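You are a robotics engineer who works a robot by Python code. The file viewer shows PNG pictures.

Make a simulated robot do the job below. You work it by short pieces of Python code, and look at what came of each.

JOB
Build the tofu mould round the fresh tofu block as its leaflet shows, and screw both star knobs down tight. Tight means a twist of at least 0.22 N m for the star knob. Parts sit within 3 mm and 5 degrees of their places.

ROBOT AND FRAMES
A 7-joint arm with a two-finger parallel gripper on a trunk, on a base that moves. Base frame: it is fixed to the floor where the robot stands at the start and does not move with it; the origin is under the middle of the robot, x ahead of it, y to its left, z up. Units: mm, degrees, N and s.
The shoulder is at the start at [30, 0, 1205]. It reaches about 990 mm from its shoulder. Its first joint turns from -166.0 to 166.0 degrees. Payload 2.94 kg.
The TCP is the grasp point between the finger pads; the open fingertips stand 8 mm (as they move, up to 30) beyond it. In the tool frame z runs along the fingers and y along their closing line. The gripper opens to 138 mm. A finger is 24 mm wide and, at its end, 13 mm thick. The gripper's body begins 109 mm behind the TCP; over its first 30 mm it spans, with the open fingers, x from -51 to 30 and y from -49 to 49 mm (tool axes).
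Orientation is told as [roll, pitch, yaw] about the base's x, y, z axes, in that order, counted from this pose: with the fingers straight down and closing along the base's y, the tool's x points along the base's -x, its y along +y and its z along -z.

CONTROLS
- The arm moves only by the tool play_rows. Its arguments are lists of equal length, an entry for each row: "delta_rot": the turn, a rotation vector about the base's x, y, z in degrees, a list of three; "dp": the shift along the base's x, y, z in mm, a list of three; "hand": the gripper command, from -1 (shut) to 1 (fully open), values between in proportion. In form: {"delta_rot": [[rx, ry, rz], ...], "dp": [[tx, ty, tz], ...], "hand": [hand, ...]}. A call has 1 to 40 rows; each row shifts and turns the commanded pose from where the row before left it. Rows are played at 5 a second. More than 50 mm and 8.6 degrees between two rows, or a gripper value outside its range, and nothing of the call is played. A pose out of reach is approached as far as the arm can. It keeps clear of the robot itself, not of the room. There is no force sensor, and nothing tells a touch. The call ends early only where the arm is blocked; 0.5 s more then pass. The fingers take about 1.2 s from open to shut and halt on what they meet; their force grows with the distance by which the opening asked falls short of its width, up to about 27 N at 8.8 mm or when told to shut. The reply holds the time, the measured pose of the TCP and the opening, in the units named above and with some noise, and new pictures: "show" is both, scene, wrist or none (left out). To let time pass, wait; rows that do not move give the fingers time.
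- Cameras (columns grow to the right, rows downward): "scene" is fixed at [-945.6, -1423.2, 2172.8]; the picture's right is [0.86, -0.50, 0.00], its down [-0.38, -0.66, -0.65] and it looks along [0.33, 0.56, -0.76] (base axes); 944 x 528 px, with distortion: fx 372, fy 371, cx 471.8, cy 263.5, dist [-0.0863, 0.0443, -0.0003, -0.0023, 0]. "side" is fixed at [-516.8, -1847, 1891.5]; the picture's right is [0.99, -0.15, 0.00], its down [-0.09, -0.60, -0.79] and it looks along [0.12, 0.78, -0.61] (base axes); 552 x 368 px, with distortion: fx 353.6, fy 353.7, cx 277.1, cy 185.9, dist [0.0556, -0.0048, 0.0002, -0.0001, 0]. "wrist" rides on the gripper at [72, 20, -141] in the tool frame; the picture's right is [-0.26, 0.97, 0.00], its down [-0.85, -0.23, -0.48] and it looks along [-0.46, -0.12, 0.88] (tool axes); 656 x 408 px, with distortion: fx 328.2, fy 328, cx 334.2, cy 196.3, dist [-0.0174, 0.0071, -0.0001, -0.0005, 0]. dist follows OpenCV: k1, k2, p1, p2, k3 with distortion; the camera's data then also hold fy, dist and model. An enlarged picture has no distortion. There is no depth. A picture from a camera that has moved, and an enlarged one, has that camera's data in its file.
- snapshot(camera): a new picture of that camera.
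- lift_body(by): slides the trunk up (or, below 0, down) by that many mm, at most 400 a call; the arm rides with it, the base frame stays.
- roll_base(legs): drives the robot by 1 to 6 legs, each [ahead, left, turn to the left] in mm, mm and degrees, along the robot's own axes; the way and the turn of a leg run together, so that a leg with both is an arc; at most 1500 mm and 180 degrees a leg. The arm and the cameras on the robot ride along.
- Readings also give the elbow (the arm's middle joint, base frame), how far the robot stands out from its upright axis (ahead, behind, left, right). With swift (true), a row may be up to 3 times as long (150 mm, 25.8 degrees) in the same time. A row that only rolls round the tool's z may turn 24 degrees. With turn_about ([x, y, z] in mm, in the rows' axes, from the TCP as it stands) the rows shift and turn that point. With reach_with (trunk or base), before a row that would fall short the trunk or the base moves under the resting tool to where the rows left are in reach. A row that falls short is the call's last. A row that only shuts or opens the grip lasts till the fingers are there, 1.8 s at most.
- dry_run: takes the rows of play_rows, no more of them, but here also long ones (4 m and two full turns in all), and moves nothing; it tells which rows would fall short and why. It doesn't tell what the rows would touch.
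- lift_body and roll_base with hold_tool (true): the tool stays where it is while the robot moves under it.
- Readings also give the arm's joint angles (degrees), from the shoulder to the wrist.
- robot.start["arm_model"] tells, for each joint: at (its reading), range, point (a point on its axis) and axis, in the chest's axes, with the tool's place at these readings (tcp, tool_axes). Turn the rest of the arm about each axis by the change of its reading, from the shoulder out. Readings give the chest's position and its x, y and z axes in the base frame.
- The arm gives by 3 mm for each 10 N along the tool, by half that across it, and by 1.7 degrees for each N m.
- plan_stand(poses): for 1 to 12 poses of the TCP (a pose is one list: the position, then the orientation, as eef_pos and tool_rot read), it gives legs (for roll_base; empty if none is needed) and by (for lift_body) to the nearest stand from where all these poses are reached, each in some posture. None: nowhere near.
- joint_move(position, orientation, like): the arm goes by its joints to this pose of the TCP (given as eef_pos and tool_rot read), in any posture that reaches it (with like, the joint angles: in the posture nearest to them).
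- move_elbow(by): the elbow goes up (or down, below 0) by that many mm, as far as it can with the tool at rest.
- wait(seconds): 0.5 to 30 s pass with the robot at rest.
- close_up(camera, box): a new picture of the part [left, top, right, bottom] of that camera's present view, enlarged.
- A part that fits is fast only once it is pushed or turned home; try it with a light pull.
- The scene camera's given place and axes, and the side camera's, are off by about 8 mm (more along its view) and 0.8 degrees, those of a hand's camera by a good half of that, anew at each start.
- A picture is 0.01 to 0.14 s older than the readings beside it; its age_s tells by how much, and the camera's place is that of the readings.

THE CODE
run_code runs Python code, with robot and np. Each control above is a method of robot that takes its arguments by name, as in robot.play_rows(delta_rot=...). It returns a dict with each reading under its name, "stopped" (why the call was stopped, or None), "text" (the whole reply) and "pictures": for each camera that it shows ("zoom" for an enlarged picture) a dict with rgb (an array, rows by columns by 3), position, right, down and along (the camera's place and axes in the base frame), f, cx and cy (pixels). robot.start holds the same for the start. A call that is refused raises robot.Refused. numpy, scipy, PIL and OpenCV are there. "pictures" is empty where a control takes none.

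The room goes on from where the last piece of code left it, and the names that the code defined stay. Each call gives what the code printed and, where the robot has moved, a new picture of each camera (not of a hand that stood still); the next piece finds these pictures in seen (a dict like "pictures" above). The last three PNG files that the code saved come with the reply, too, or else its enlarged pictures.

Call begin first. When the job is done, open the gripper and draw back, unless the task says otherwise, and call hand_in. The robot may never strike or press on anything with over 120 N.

Request:
begin()

```text
The code runs in /workdir/runs/start0.
time: 0.0
eef_pos: [465.4, 13.8, 1215.5]
tool_rot: [0.1, 0.0, 0.1]
grip_width: 137.8
joint angles: [-12.5, 9.2, -12.1, 97.6, 2.1, 73.4, -0.1]
elbow: [122.4, 14.2, 1554.8]
trunk travel left (down, up): [-425.0, 29.0]
robot x, y, heading: [-0.2, -1.4, 0.2]
stands out: [516.0, 283.0, 283.0, 283.0]
chest position: [-0.1, -0.0, 1205.4]
chest axes: [[1.0, 0.0, 0.0], [0.0, 1.0, 0.0], [0.0, 0.0, 1.0]]
at 0 s; pictures: scene, wrist, side
```

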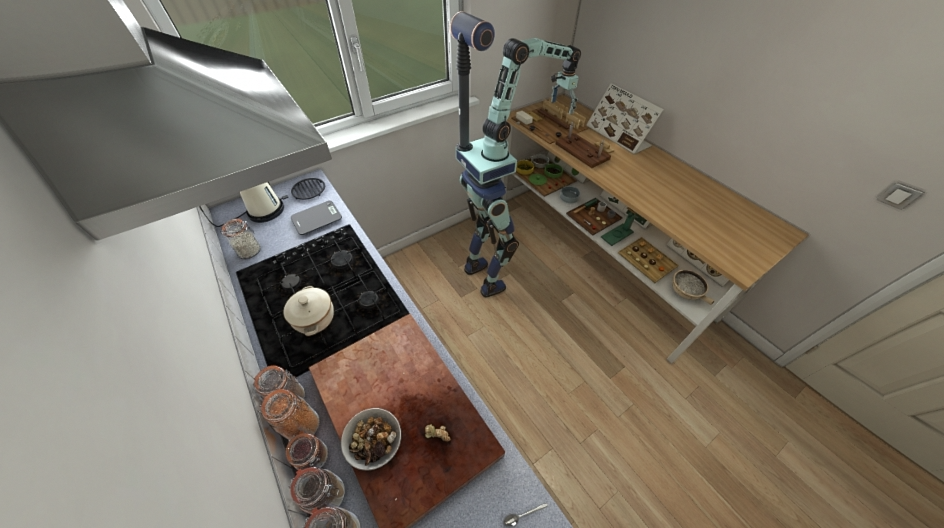

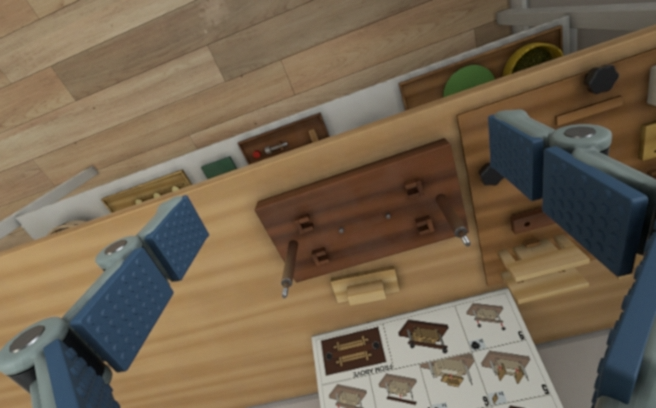

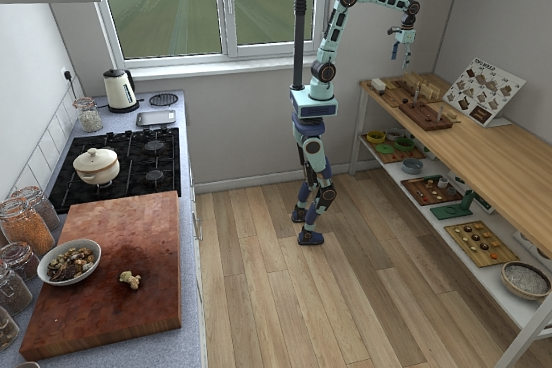

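```python
from PIL import Image
import cv2
print(robot.start.keys())
print(robot.start['arm_model'])
def save(p,name,scale=1):
    im=Image.fromarray(np.asarray(p['rgb']).astype(np.uint8))
    if scale!=1: im=im.resize((int(im.width*scale),int(im.height*scale)),Image.LANCZOS)
    im.save(name)
r=robot.close_up(camera='scene',box=[580,75,680,160]); print(r['text']); save(r['pictures']['zoom'],'a.png')
print({k:v for k,v in r['pictures']['zoom'].items() if k!='rgb'}, r['pictures']['zoom']['rgb'].shape)
r=robot.close_up(camera='scene',box=[505,80,625,175]); save(r['pictures']['zoom'],'b.png')
r=robot.close_up(camera='side',box=[360,55,480,140]); save(r['pictures']['zoom'],'c.png')
```

```text
dict_keys(['stopped', 'text', 'time', 'eef_pos', 'tool_rot', 'grip_width', 'joint angles', 'elbow', 'trunk travel left (down, up)', 'robot x, y, heading', 'stands out', 'chest position', 'chest axes', 'pictures', 'arm_model'])
{'at': [-12.46, 9.24, -12.09, 97.59, 2.09, 73.37, -0.09], 'range': [[-164.0, 164.0], [-84.0, 118.0], [-147.0, 147.0], [2.0, 147.0], [-164.0, 164.0], [-115.0, 115.0], [-172.0, 172.0]], 'point': [[30.0, 0.0, -140.0], [30.0, 0.0, 0.0], [47.0, 3.7, 106.6], [120.3, 12.6, 350.0], [237.4, 13.7, 350.7], [465.4, 13.5, 282.6], [465.4, 13.6, 212.6]], 'axis': [[0.0, 0.0, -1.0], [-0.2157, 0.9765, 0.0], [0.1569, 0.0347, 0.987], [-0.0091, 0.9994, -0.0336], [0.9582, -0.0009, -0.286], [0.0014, 1.0, 0.0013], [0.0001, 0.0013, -1.0]], 'slides': [False, False, False, False, False, False, False], 'tcp': [465.4, 13.8, 10.6], 'tool_axes': [[-1.0, -0.0003, -0.0001], [-0.0003, 1.0, 0.0013], [0.0001, 0.0013, -1.0]]}
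5.73 times; it has an f, cx and cy of its own
{'position': array([ -945.6, -1423.2,  2172.8]), 'right': array([ 0.8645, -0.5026,  0.    ]), 'down': array([-0.3826, -0.6581, -0.6485]), 'along': array([ 0.326 ,  0.5606, -0.7612]), 'f': 2131.7, 'cx': -465.5, 'cy': 1126.4, 'age_s': 0.034} (523, 944, 3)
at 0 s; pictures: a.png, b.png, c.png
```

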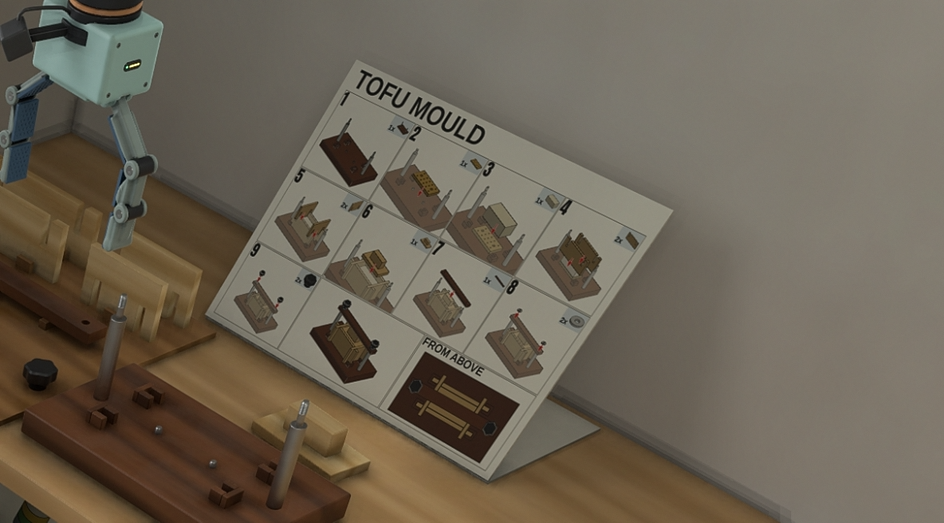

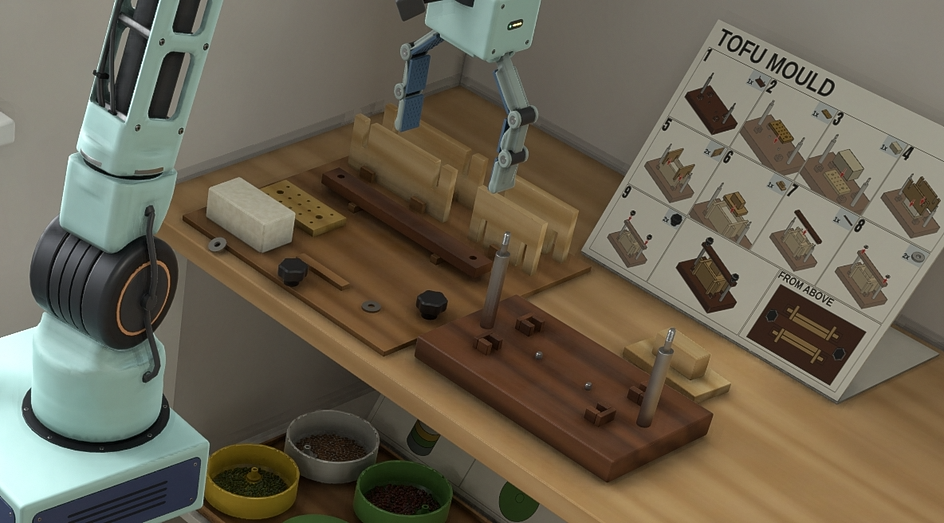

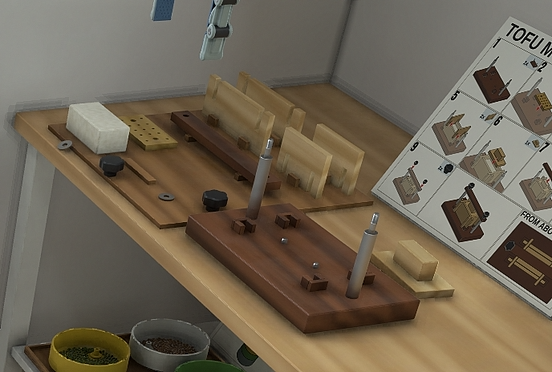

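```python
from scipy.spatial.transform import Rotation as Rot
import time, json, pickle
R0=np.array([[-1,0,0],[0,1,0],[0,0,-1.]])
def rpy2R(rpy): return Rot.from_euler('xyz',rpy,degrees=True).as_matrix()@R0
def R2rpy(R): return Rot.from_matrix(R@R0.T).as_euler('xyz',degrees=True)
last=robot.start
print({k:v for k,v in robot.start['pictures']['wrist'].items() if k!='rgb'})
print({k:v for k,v in robot.start['pictures']['scene'].items() if k!='rgb'})
def zoom(cam,box,name,rot=False):
    r=robot.close_up(camera=cam,box=[int(b) for b in box]); p=r['pictures']['zoom']
    a=np.asarray(p['rgb']).astype(np.uint8)
    if rot: a=a[::-1,::-1]
    Image.fromarray(a.copy()).save(name); return p
p=zoom('wrist',[300,275,560,408],'a.png',True)
print({k:v for k,v in p.items() if k!='rgb'},p['rgb'].shape)
p=zoom('wrist',[240,120,500,310],'b.png',True)
```

```text
{'position': array([ 392.2,   34.2, 1355.9]), 'right': array([0.2621, 0.965 , 0.0018]), 'down': array([ 0.848 , -0.2312,  0.477 ]), 'along': array([ 0.4607, -0.1235, -0.8789]), 'f': 328.2, 'cx': 334.2, 'cy': 196.3, 'fy': 328.0, 'dist': array([-0.0174,  0.0071, -0.0001, -0.0005,  0.    ]), 'model': 'radial', 'age_s': 0.019}
{'position': array([ -945.6, -1423.2,  2172.8]), 'right': array([ 0.8645, -0.5026,  0.    ]), 'down': array([-0.3826, -0.6581, -0.6485]), 'along': array([ 0.326 ,  0.5606, -0.7612]), 'f': 372.0, 'cx': 471.8, 'cy': 263.5, 'fy': 371.0, 'dist': array([-0.0863,  0.0443, -0.0003, -0.0023,  0.    ]), 'model': 'radial', 'age_s': 0.034}
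{'position': array([ 392.2,   34.2, 1355.9]), 'right': array([0.2621, 0.965 , 0.0018]), 'down': array([ 0.848 , -0.2312,  0.477 ]), 'along': array([ 0.4607, -0.1235, -0.8789]), 'f': 819.4, 'cx': 85.7, 'cy': -129.4, 'age_s': 0.019} (412, 656, 3)
at 0 s; pictures: a.png, b.png
```

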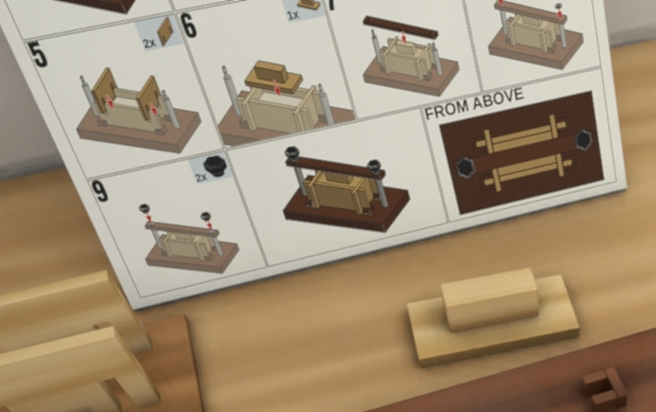

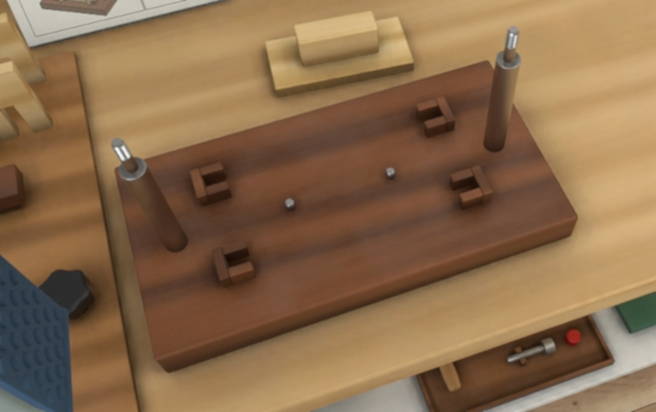

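```python
def ray(p,u,v):
    f=p['f']; fy=p.get('fy',f)
    if 'dist' in p:
        K=np.array([[f,0,p['cx']],[0,fy,p['cy']],[0,0,1.]])
        x,y=cv2.undistortPoints(np.array([[[u,v]]],float),K,np.array(p['dist'],float))[0,0]
    else: x,y=(u-p['cx'])/f,(v-p['cy'])/fy
    d=x*np.array(p['right'])+y*np.array(p['down'])+np.array(p['along'])
    return np.array(p['position'],float), d/np.linalg.norm(d)
def proj(p,X):
    X=np.atleast_2d(np.array(X,float))-np.array(p['position'])
    c=np.stack([X@np.array(p['right']),X@np.array(p['down']),X@np.array(p['along'])],1)
    x=c[:,0]/c[:,2]; y=c[:,1]/c[:,2]
    if 'dist' in p:
        k1,k2,p1,p2,k3=p['dist']; r2=x*x+y*y; s=1+k1*r2+k2*r2**2+k3*r2**3
        x,y=x*s+2*p1*x*y+p2*(r2+2*x*x), y*s+p1*(r2+2*y*y)+2*p2*x*y
    return np.stack([x*p['f']+p['cx'],y*p.get('fy',p['f'])+p['cy']],1)
def tri(obs):
    A=np.zeros((3,3));b=np.zeros(3);rs=[]
    for p,u,v in obs:
        o,d=ray(p,u,v);M=np.eye(3)-np.outer(d,d);A+=M;b+=M@o;rs.append((o,M))
    X=np.linalg.solve(A,b)
    return X,[float(np.linalg.norm(M@(X-o))) for o,M in rs]
def onz(p,u,v,z):
    o,d=ray(p,u,v); return o+d*(z-o[2])/d[2]
np.set_printoptions(precision=1,suppress=True,linewidth=160)
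pw=p
ps=zoom('scene',[505,80,625,175],'b.png')
W=lambda u,v:(pw,655-u,411-v)
for n,a,b in [('post L top',(119,143),(506,236)),('post R top',(513,31),(671,331)),('pinL',(290,203),(539,354)),('pinR',(391,172),(587,385)),('cornerFR',(577,216),(612,464)),('cornerFL',(156,360),(416,336))]:
    print(n,tri([W(*a),(ps,*b)]))
ws=robot.start['pictures']['wrist']
print(tri([(ws,312,337),(ps,838,400)]),tri([(ws,508,289),(ps,581,254)]))
```

```text
post L top (array([696. , 137.1, 999.9]), [0.07936520755668262, 0.0793652075567402])
post R top (array([ 710.3, -126.1, 1008.4]), [2.370641813420726, 2.3706418134206446])
pinL (array([696.8,  44.5, 891.4]), [1.1273957840522544, 1.1273957840526383])
pinR (array([701.3, -37.3, 893.2]), [0.46576437729836534, 0.4657643772980864])
cornerFR (array([ 627.1, -166. ,  886.2]), [1.6267398676452673, 1.6267398676453877])
cornerFL (array([598.6, 157.7, 886.6]), [2.3497264789494214, 2.349726478949596])
(array([ 984.4, -177.3,  860.3]), [1.3141476898182118, 1.3141476898185815]) (array([971.3, 258.4, 843.9]), [0.9131012609782061, 0.9131012609782965])
at 0 s; pictures: b.png
```

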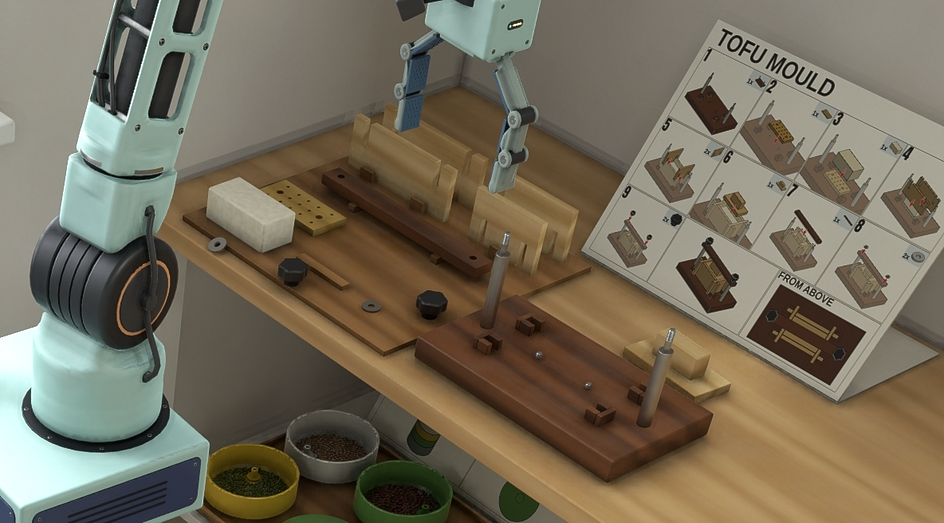

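```python
S={'pos':np.array(robot.start['eef_pos'],float),'R':rpy2R(robot.start['tool_rot']),'hand':1.0}
def upd(r):
    global last
    last=r
    return r
def brief(r):
    print('t',r['time'],'pos',np.array(r['eef_pos']),'rot',np.array(r['tool_rot']),'w',r['grip_width'],'| cmd',S['pos'],R2rpy(S['R']),'stopped',r['stopped'])
def mkrows(p0,Ra,p1,Rb,step,rstep,nmin=1):
    dp=np.array(p1,float)-p0; rv=Rot.from_matrix(Rb@Ra.T).as_rotvec(degrees=True)
    n=max(nmin,int(np.ceil(np.linalg.norm(dp)/step-1e-9)),int(np.ceil(np.linalg.norm(rv)/rstep-1e-9)))
    return [list(map(float,dp/n))]*n,[list(map(float,rv/n))]*n
def move(pos=None,R=None,hand=None,step=30,rstep=6,show=None,quiet=False,rest=0,**kw):
    pos=S['pos'].copy() if pos is None else np.array(pos,float)
    if R is None: R=S['R']
    R=np.array(R,float)
    if R.shape==(3,): R=rpy2R(R)
    if hand is None: hand=S['hand']
    dp,dr=mkrows(S['pos'],S['R'],pos,R,step,rstep)
    dp=dp+[[0,0,0]]*rest; dr=dr+[[0,0,0]]*rest
    for i in range(0,len(dp),40):
        a=dict(delta_rot=dr[i:i+40],dp=dp[i:i+40],hand=[float(hand)]*len(dp[i:i+40]))
        if show: a['show']=show
        r=upd(robot.play_rows(**a,**kw))
        if r['stopped']:
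            print('STOPPED',r['text']); S['pos']=np.array(r['eef_pos'],float); S['R']=rpy2R(r['tool_rot']); S['hand']=hand
            raise RuntimeError('stopped')
    S['pos']=pos;S['R']=R;S['hand']=hand
    if not quiet: brief(r)
    return r
def dry(pos,R):
    R=np.array(R,float)
    if R.shape==(3,): R=rpy2R(R)
    dp,dr=mkrows(S['pos'],S['R'],pos,R,40,8)
    r=robot.dry_run(delta_rot=dr,dp=dp,hand=[float(S['hand'])]*len(dp)); print(r['text'])
Rl=Rot.from_euler('y',-25,degrees=True).as_matrix()@rpy2R([0,0,15])
print(Rl@np.array([-.46,-.12,.88]),R2rpy(Rl))
dry([800,40,1200],Rl)
```

```text
[ 0.8  0.  -0.6] [ -6.9 -24.1  16.5]
every row is in reach
at 0 s; pictures: scene, wrist, side
```

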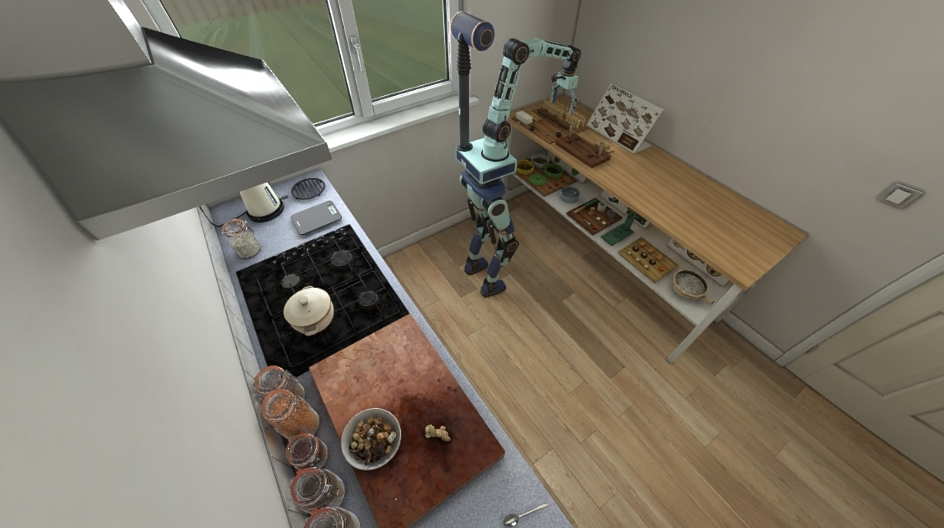

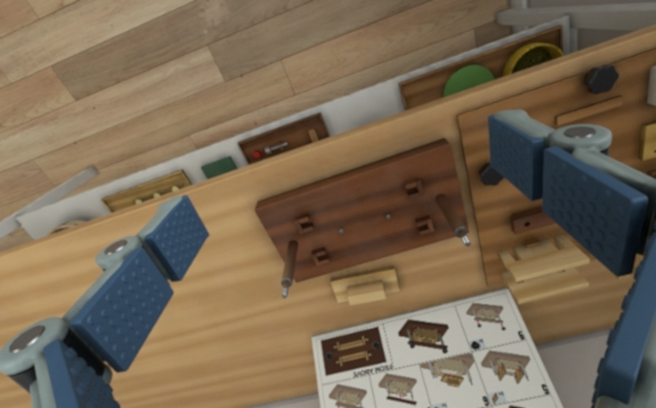

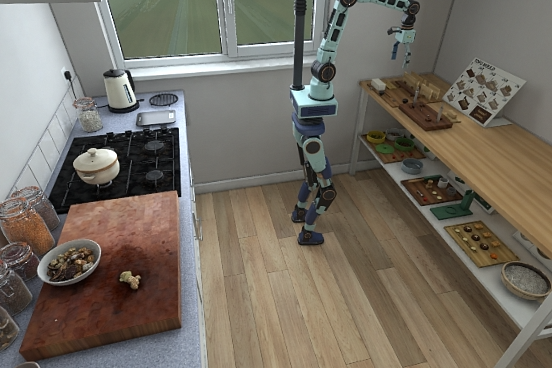

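```python
r=move([830,40,1160],Rl)
print(r['text'])
p=robot.snapshot(camera='wrist')['pictures']['wrist']
Image.fromarray(np.asarray(p['rgb'])[::-1,::-1].copy()).resize((1312,816),Image.LANCZOS).save('a.png')
```

```text
t 4.4 pos [ 828.4   39.5 1160.4] rot [ -7.  -23.9  16.6] w 137.8 | cmd [ 830.   40. 1160.] [ -6.9 -24.1  16.5] stopped None
time: 4.4
eef_pos: [828.4, 39.5, 1160.4]
tool_rot: [-7.0, -23.9, 16.6]
grip_width: 137.8
joint angles: [-3.7, 70.9, -5.5, 6.5, 3.9, 78.0, -12.0]
elbow: [379.3, 20.8, 1297.1]
joints allow a turn about the tool's z of: [180.0, -160.0]
trunk travel left (down, up): [-431.0, 23.0]
robot x, y, heading: [-0.2, -1.4, 0.2]
stands out: [861.0, 283.0, 283.0, 283.0]
chest position: [-0.6, -1.2, 1211.7]
chest axes: [[1.0, 0.0, 0.0003], [0.0, 1.0, -0.0001], [-0.0003, 0.0001, 1.0]]
at 4 s; pictures: scene, wrist, side, a.png
```

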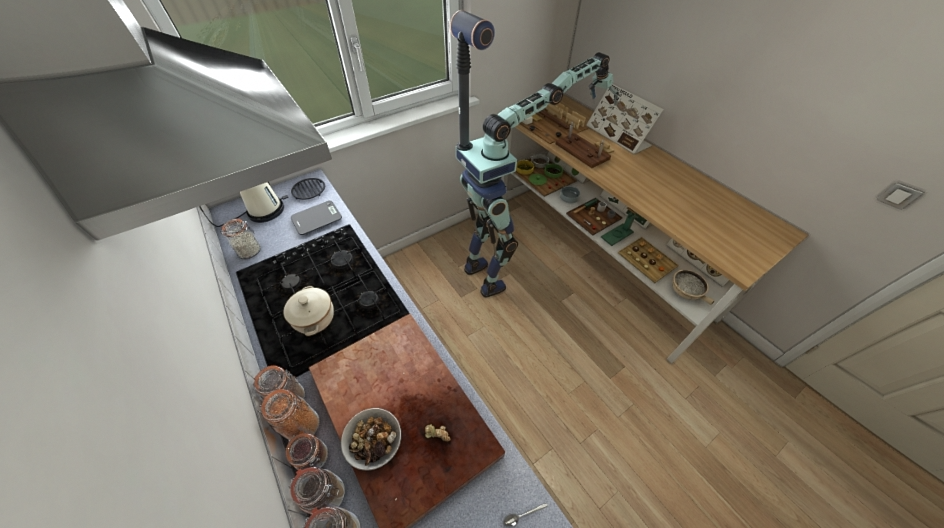

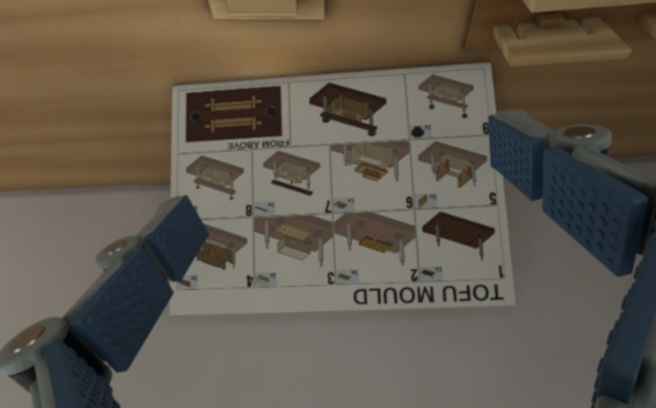

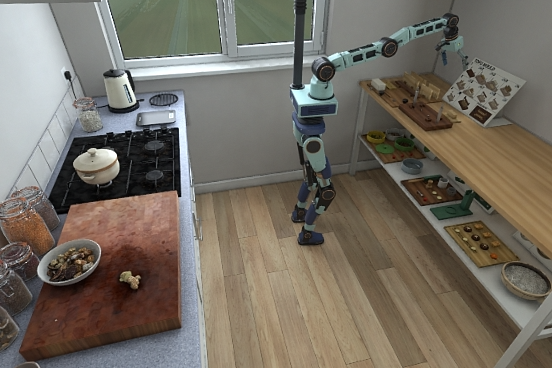

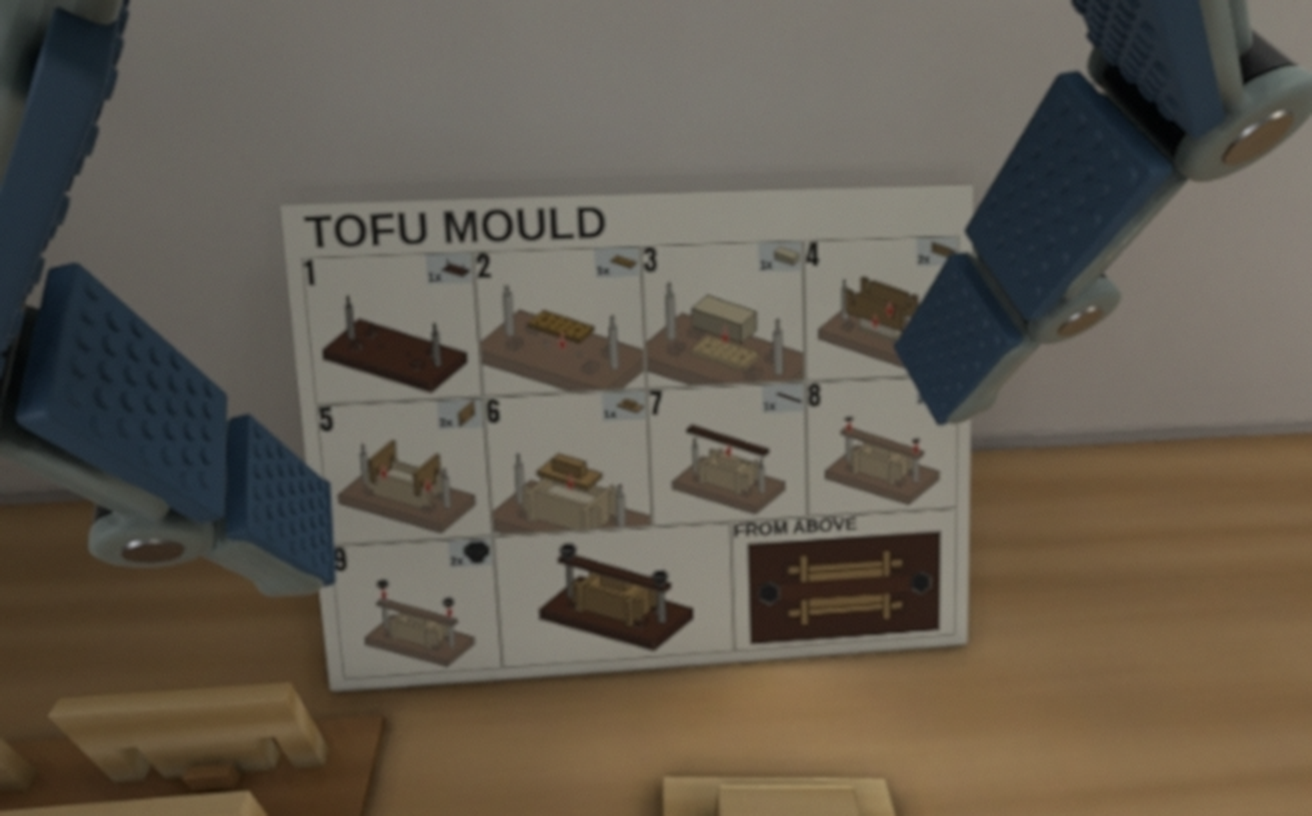

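```python
def zs(boxes,name,cols=2,rot=True,cam='wrist'):
    ims=[];ps=[]
    for b in boxes:
        p=robot.close_up(camera=cam,box=[int(x) for x in b])['pictures']['zoom'];a=np.asarray(p['rgb']).astype(np.uint8);ps.append(p)
        ims.append(a[::-1,::-1] if rot else a)
    h=max(a.shape[0] for a in ims);w=max(a.shape[1] for a in ims)
    rows=(len(ims)+cols-1)//cols
    C=np.zeros((rows*h,cols*w,3),np.uint8)
    for i,a in enumerate(ims): C[(i//cols)*h:(i//cols)*h+a.shape[0],(i%cols)*w:(i%cols)*w+a.shape[1]]=a
    Image.fromarray(C).save(name); return ps
def cb(u,v,k=5.5): return [u-328/k,v-204/k,u+328/k,v+204/k]
zs([cb(460,245),cb(375,245),cb(293,250),cb(215,255)],'a.png')
zs([cb(453,175),cb(371,175),cb(293,182),cb(215,187)],'b.png')
zs([cb(447,105),cb(348,110),cb(235,115)],'c.png');
```

```text
at 4 s; pictures: a.png, b.png, c.png
```

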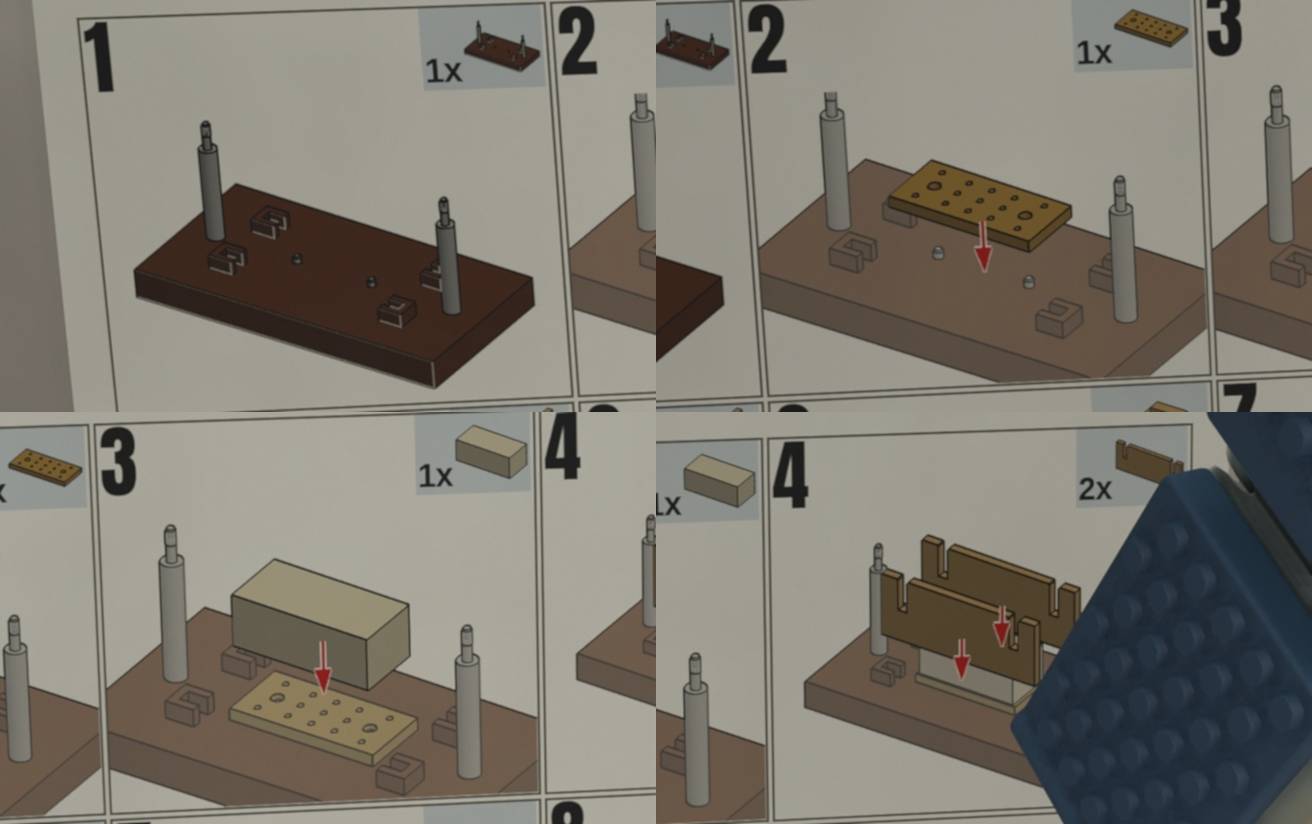

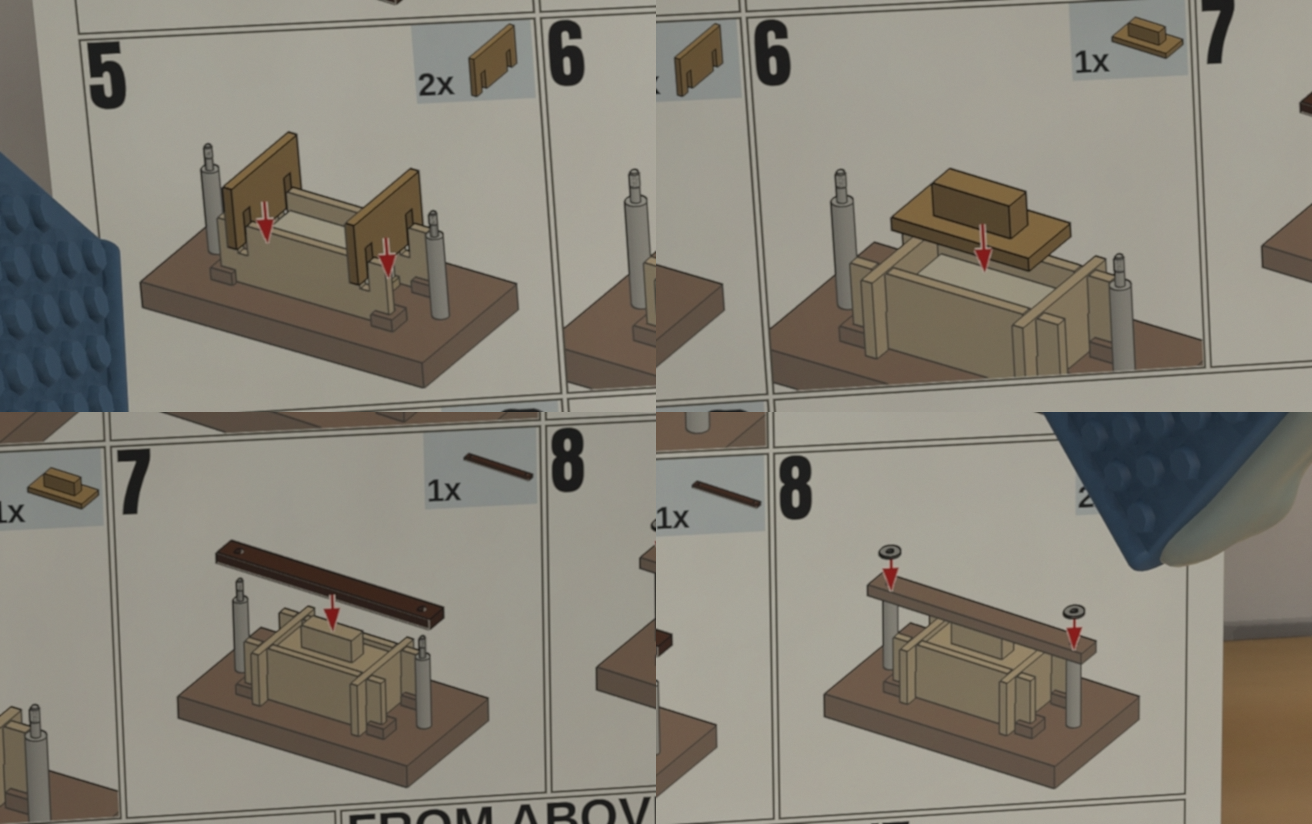

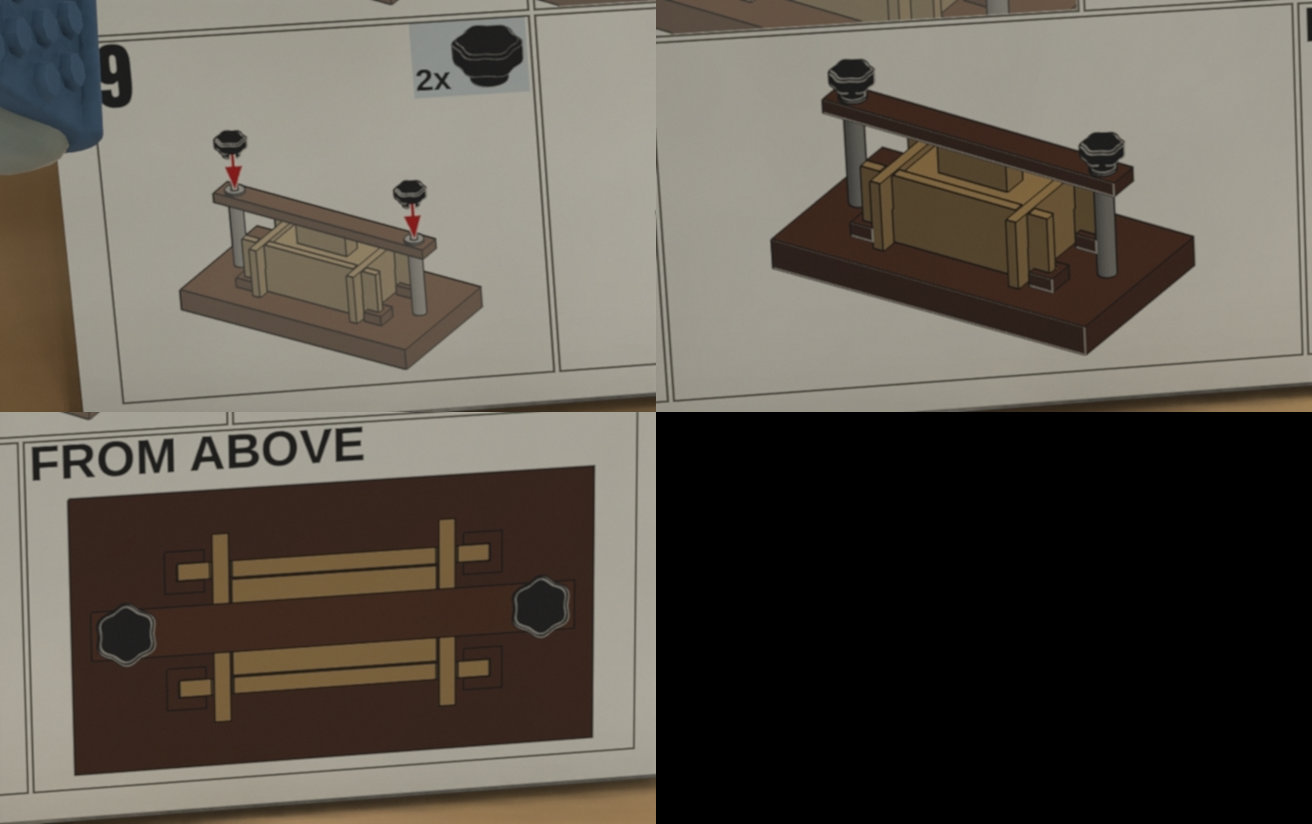

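```python
for n,(u,v,z) in dict(tofu=(250,200,905),drain=(305,207,868),washer1=(217,244,863),washer2=(371,306,863),knob1=(293,266,885),knob2=(431,299,885),barL=(337,177,880),barR=(473,259,880),long1=(405,143,935),long2=(437,135,935),short1=(510,205,935),short2=(540,195,935),lid=(682,345,890),trayFR=(385,354,858),trayFL=(183,216,858),trayBR=(591,268,858),tableedge=(420,420,855),tableFL=(165,200,855),corner=(462,82,855)).items():
    print(n,onz(ps,u,v,z))
move([600,40,1200],[0,0,0])
```

```text
tofu [598.  505.3 905. ]
drain [696.3 508.7 868. ]
washer1 [543.1 495.4 863. ]
washer2 [624.2 270.1 863. ]
knob1 [570.8 368.7 885. ]
knob2 [673.2 216.9 885. ]
barL [768.1 535.3 880. ]
barR [788.4 272.8 880. ]
long1 [830.5 480.9 935. ]
long2 [881.9 477.1 935. ]
short1 [842.5 281.4 935. ]
short2 [893.1 281.9 935. ]
lid [863.7 -25.8 890. ]
trayFR [576.2 178.8 858. ]
trayFL [551.5 586.8 858. ]
trayBR [936.6 206.3 858. ]
tableedge [526.5  47.3 855. ]
tableFL [558.2 640.  855. ]
corner [1138.1  711.7  855. ]
t 5.1 pos [ 819.4   40.2 1161.6] rot [ -6.6 -23.   15.4] w 137.8 | cmd [ 600.   40. 1200.] [0. 0. 0.] stopped None
at 5 s; pictures: scene, wrist, side
```

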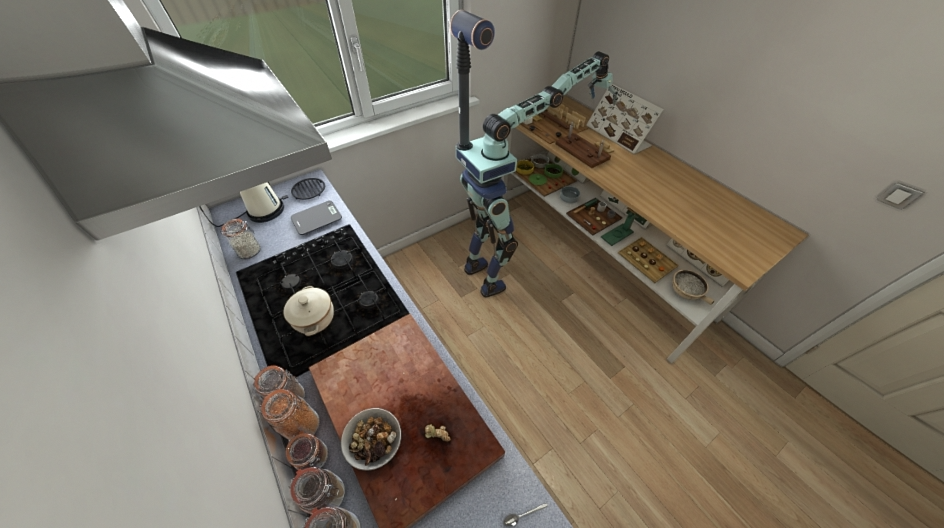

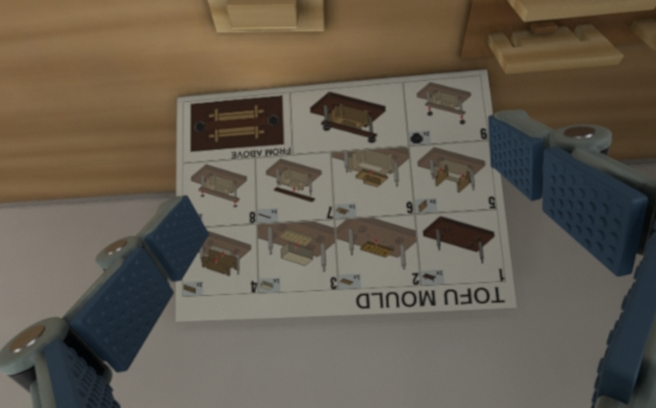

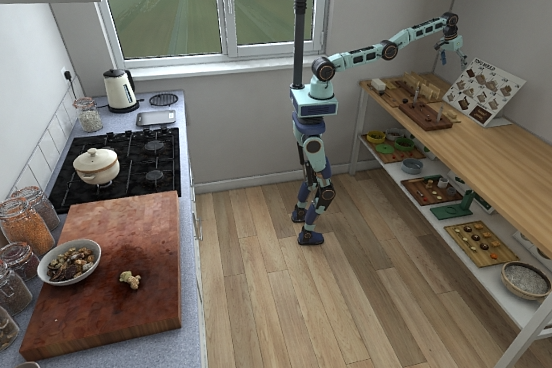

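```python
print(last['text']); print(last.keys())
```

```text
time: 5.1
eef_pos: [819.4, 40.2, 1161.6]
tool_rot: [-6.6, -23.0, 15.4]
grip_width: 137.8
joint angles: [-3.5, 73.0, -4.4, 1.2, 2.8, 82.1, -10.8]
elbow: [386.2, 17.1, 1281.0]
out of reach, approached as far as the arm can: row 1 (row 1: joint 4 at its end (1 is at the shoulder); short by 21.0 mm and 2.0 degrees)
joints allow a turn about the tool's z of: [180.0, -160.0]
trunk travel left (down, up): [-431.0, 23.0]
robot x, y, heading: [-0.2, -1.4, 0.2]
stands out: [852.0, 283.0, 283.0, 283.0]
chest position: [-0.6, -1.3, 1211.6]
chest axes: [[1.0, 0.0, 0.0003], [0.0, 1.0, 0.0], [-0.0003, 0.0, 1.0]]
dict_keys(['stopped', 'text', 'time', 'eef_pos', 'tool_rot', 'grip_width', 'joint angles', 'elbow', 'out of reach, approached as far as the arm can', "joints allow a turn about the tool's z of", 'trunk travel left (down, up)', 'robot x, y, heading', 'stands out', 'chest position', 'chest axes', 'pictures'])
at 5 s; pictures: none, as the robot has not moved
```

```python
def sync(r):
    S['pos']=np.array(r['eef_pos'],float); S['R']=rpy2R(r['tool_rot'])
def move(pos=None,R=None,hand=None,step=30,rstep=6,show=None,quiet=False,rest=0,**kw):
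    pos=S['pos'].copy() if pos is None else np.array(pos,float)
    if R is None: R=S['R']
    R=np.array(R,float)
    if R.shape==(3,): R=rpy2R(R)
    if hand is None: hand=S['hand']
    dp,dr=mkrows(S['pos'],S['R'],pos,R,step,rstep)
    dp=dp+[[0,0,0]]*rest; dr=dr+[[0,0,0]]*rest
    for i in range(0,len(dp),40):
        a=dict(delta_rot=dr[i:i+40],dp=dp[i:i+40],hand=[float(hand)]*len(dp[i:i+40]))
        if show: a['show']=show
        r=upd(robot.play_rows(**a,**kw))
        if r['stopped'] or any('out of reach' in k for k in r):
            print('STOPPED',r['text']); sync(r); S['hand']=hand
            raise RuntimeError('stopped')
    S['pos']=pos;S['R']=R;S['hand']=hand
    if not quiet: brief(r)
    return r
def jmove(pos,rpy,like=None):
    a=dict(position=[float(x) for x in pos],orientation=[float(x) for x in rpy])
    if like is not None: a['like']=[float(x) for x in like]
    r=upd(robot.joint_move(**a)); S['pos']=np.array(pos,float);S['R']=rpy2R(rpy); brief(r); print(r['joint angles']); return r
r=jmove([520,20,1200],[0,0,0],[0,15,0,95,0,70,0]); print(r['text'])
```

```text
t 8.2 pos [ 521.1   20.3 1200. ] rot [-0.1 -0.1  0. ] w 137.8 | cmd [ 520.   20. 1200.] [0. 0. 0.] stopped None
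[-4.3, 18.2, -2.4, 88.9, 0.6, 72.7, 1.8]
time: 8.2
eef_pos: [521.1, 20.3, 1200.0]
tool_rot: [-0.1, -0.1, 0.0]
grip_width: 137.8
joint angles: [-4.3, 18.2, -2.4, 88.9, 0.6, 72.7, 1.8]
elbow: [174.7, 10.6, 1540.9]
trunk travel left (down, up): [-431.0, 23.0]
robot x, y, heading: [-0.2, -1.4, 0.2]
stands out: [571.0, 283.0, 283.0, 283.0]
chest position: [-0.2, -0.1, 1209.7]
chest axes: [[1.0, 0.0, -0.0003], [0.0, 1.0, -0.0001], [0.0003, 0.0001, 1.0]]
at 8 s; pictures: scene, wrist, side
```

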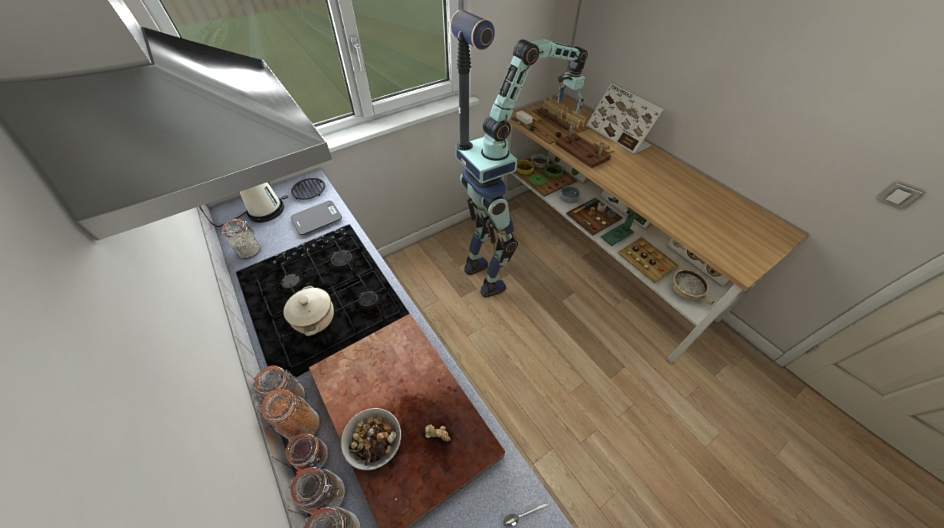

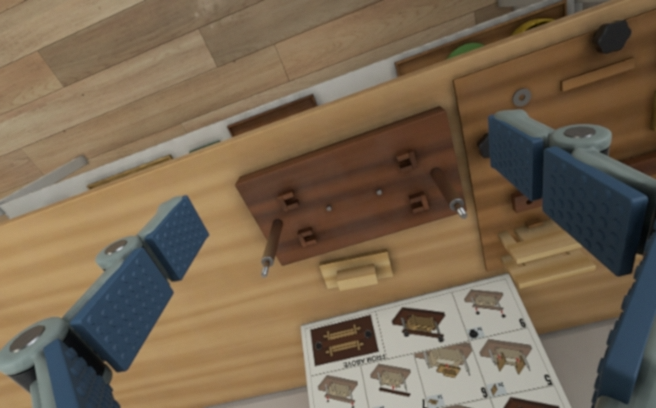

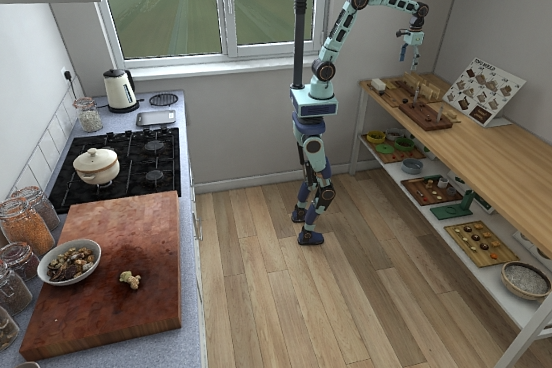

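```python
pw1=seen['wrist']
for uv in [(330,104),(100,188),(560,19),(10,222)]: print(onz(pw1,*uv,855))
sc=robot.start['pictures']['scene']
for uv in [(385,255),(440,229),(470,218),(672,360)]: print(onz(sc,*uv,0))
for uv in [(742,288),(808,236),(511,117)]: print(onz(sc,*uv,855))
print(robot.plan_stand(poses=[[880,480,1030,0,0,90],[865,-25,1000,0,0,90],[700,-130,1050,0,0,0],[545,495,865,0,0,0]])['text'])
p=zoom('side',[260,130,400,260],'a.png')
```

```text
[552.6   5.  855. ]
[ 585.2 -404.9  855. ]
[524.4 326.6 855. ]
[ 602.7 -601.9  855. ]
[-559.9  595.4    0. ]
[-53.7 638.    0. ]
[230.2 629.2   0. ]
[  689.1 -1178.8     0. ]
[  614.4 -1202.7   855. ]
[ 1235.2 -1174.4   855. ]
[556.9 600.2 855. ]
legs: None
by: None
at 8 s; pictures: scene, wrist, side, a.png
```

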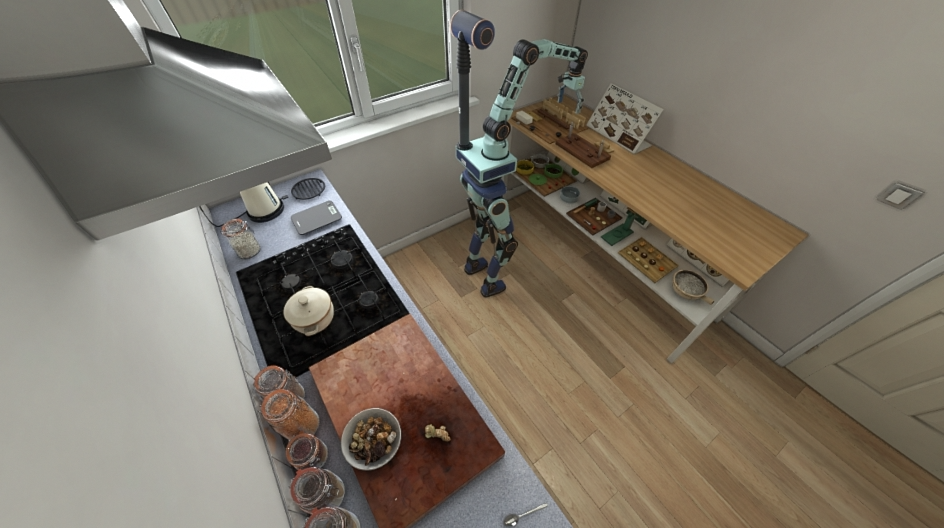

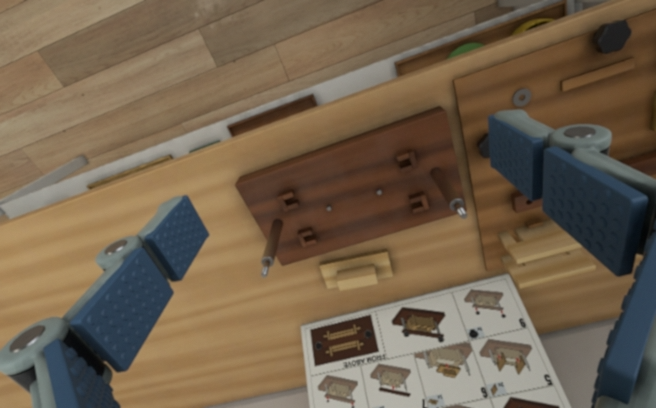

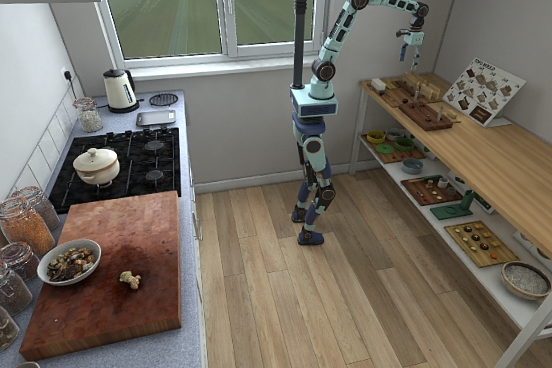

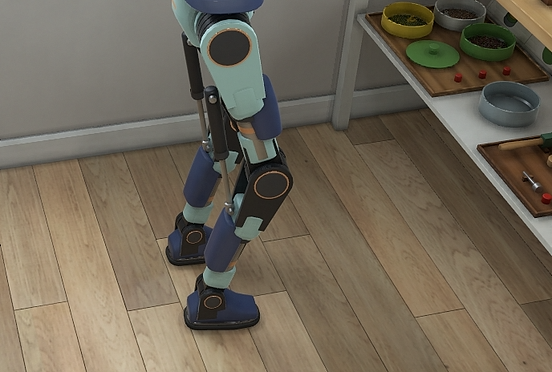

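```python
r=upd(robot.roll_base(legs=[[215,170,0]])); print(r['text']); sync(r)
```

```text
time: 10.6
eef_pos: [736.0, 190.5, 1200.3]
tool_rot: [-0.1, -0.1, 0.0]
grip_width: 137.8
joint angles: [-4.3, 18.3, -2.4, 88.8, 0.7, 72.9, 1.8]
elbow: [389.5, 180.1, 1540.7]
trunk travel left (down, up): [-431.0, 23.0]
robot x, y, heading: [215.6, 168.7, -0.2]
stands out: [571.0, 283.0, 283.0, 283.0]
chest position: [216.4, 170.1, 1211.2]
chest axes: [[1.0, -0.0016, -0.0002], [0.0016, 1.0, -0.0001], [0.0002, 0.0001, 1.0]]
at 11 s; pictures: scene, wrist, side
```

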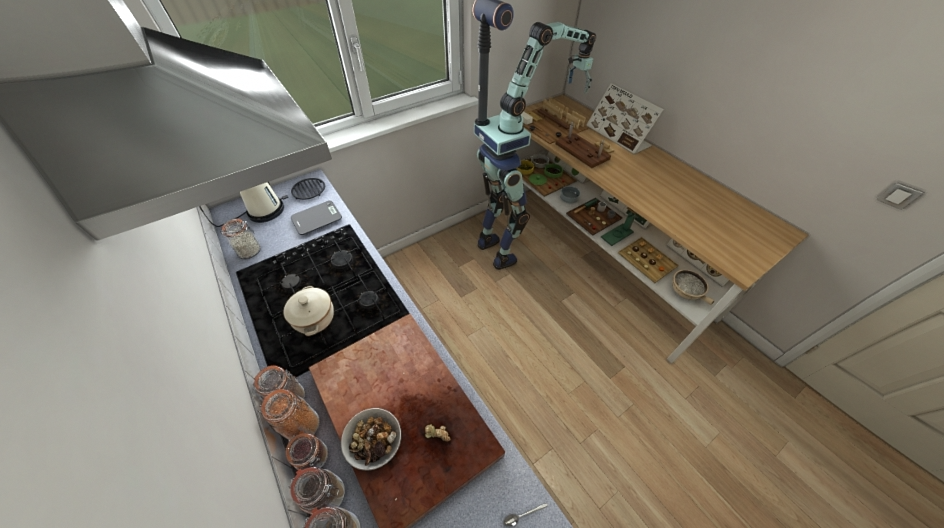

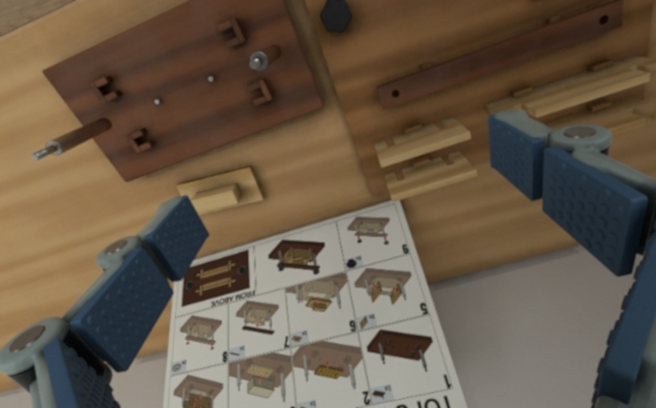

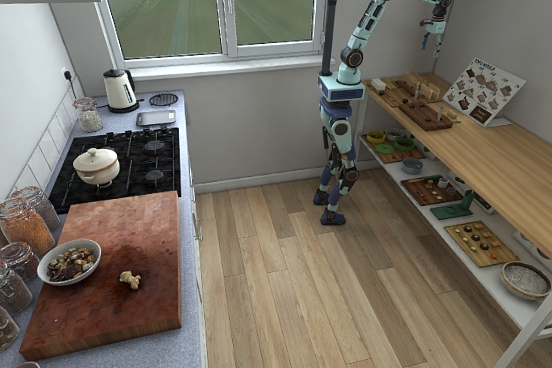

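```python
np.set_printoptions(precision=2,suppress=True,linewidth=170)
for i in range(5):
    r=robot.wait(seconds=0.5); s=robot.snapshot(camera='wrist'); p=s['pictures']['wrist']
    print(r['eef_pos'],r['tool_rot'],r['joint angles'],r['chest position'],p['position'].tolist(),p['along'].tolist(),p['right'].tolist())
print(s.keys(), s['text'])
import os; print(os.cpu_count())
```

```text
[736.2, 190.7, 1200.4] [-0.1, -0.1, 0.0] [-4.3, 18.3, -2.4, 88.8, 0.7, 72.9, 1.8] [216.6, 170.3, 1211.2] [663.7, 210.7, 1341.1] [0.46, -0.1265, -0.8789] [0.2616, 0.9652, -0.002]
[736.2, 190.7, 1200.4] [-0.1, -0.1, 0.0] [-4.3, 18.3, -2.4, 88.8, 0.7, 72.9, 1.8] [216.6, 170.4, 1211.2] [663.7, 210.8, 1341.1] [0.46, -0.1266, -0.8789] [0.2616, 0.9652, -0.0021]
[736.2, 190.7, 1200.4] [-0.1, -0.1, 0.0] [-4.3, 18.3, -2.4, 88.8, 0.7, 72.9, 1.8] [216.6, 170.4, 1211.2] [663.7, 210.8, 1341.1] [0.46, -0.1266, -0.8789] [0.2616, 0.9652, -0.0021]
[736.2, 190.7, 1200.4] [-0.1, -0.1, 0.0] [-4.3, 18.3, -2.4, 88.8, 0.7, 72.9, 1.8] [216.6, 170.4, 1211.2] [663.7, 210.8, 1341.1] [0.46, -0.1266, -0.8789] [0.2616, 0.9652, -0.0021]
[736.2, 190.7, 1200.4] [-0.1, -0.1, 0.0] [-4.3, 18.3, -2.4, 88.8, 0.7, 72.9, 1.8] [216.6, 170.4, 1211.2] [663.7, 210.8, 1341.1] [0.46, -0.1265, -0.8789] [0.2615, 0.9652, -0.0021]
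dict_keys(['stopped', 'text', 'taken', 'pictures']) taken
2
at 13 s; pictures: scene, wrist, side
```

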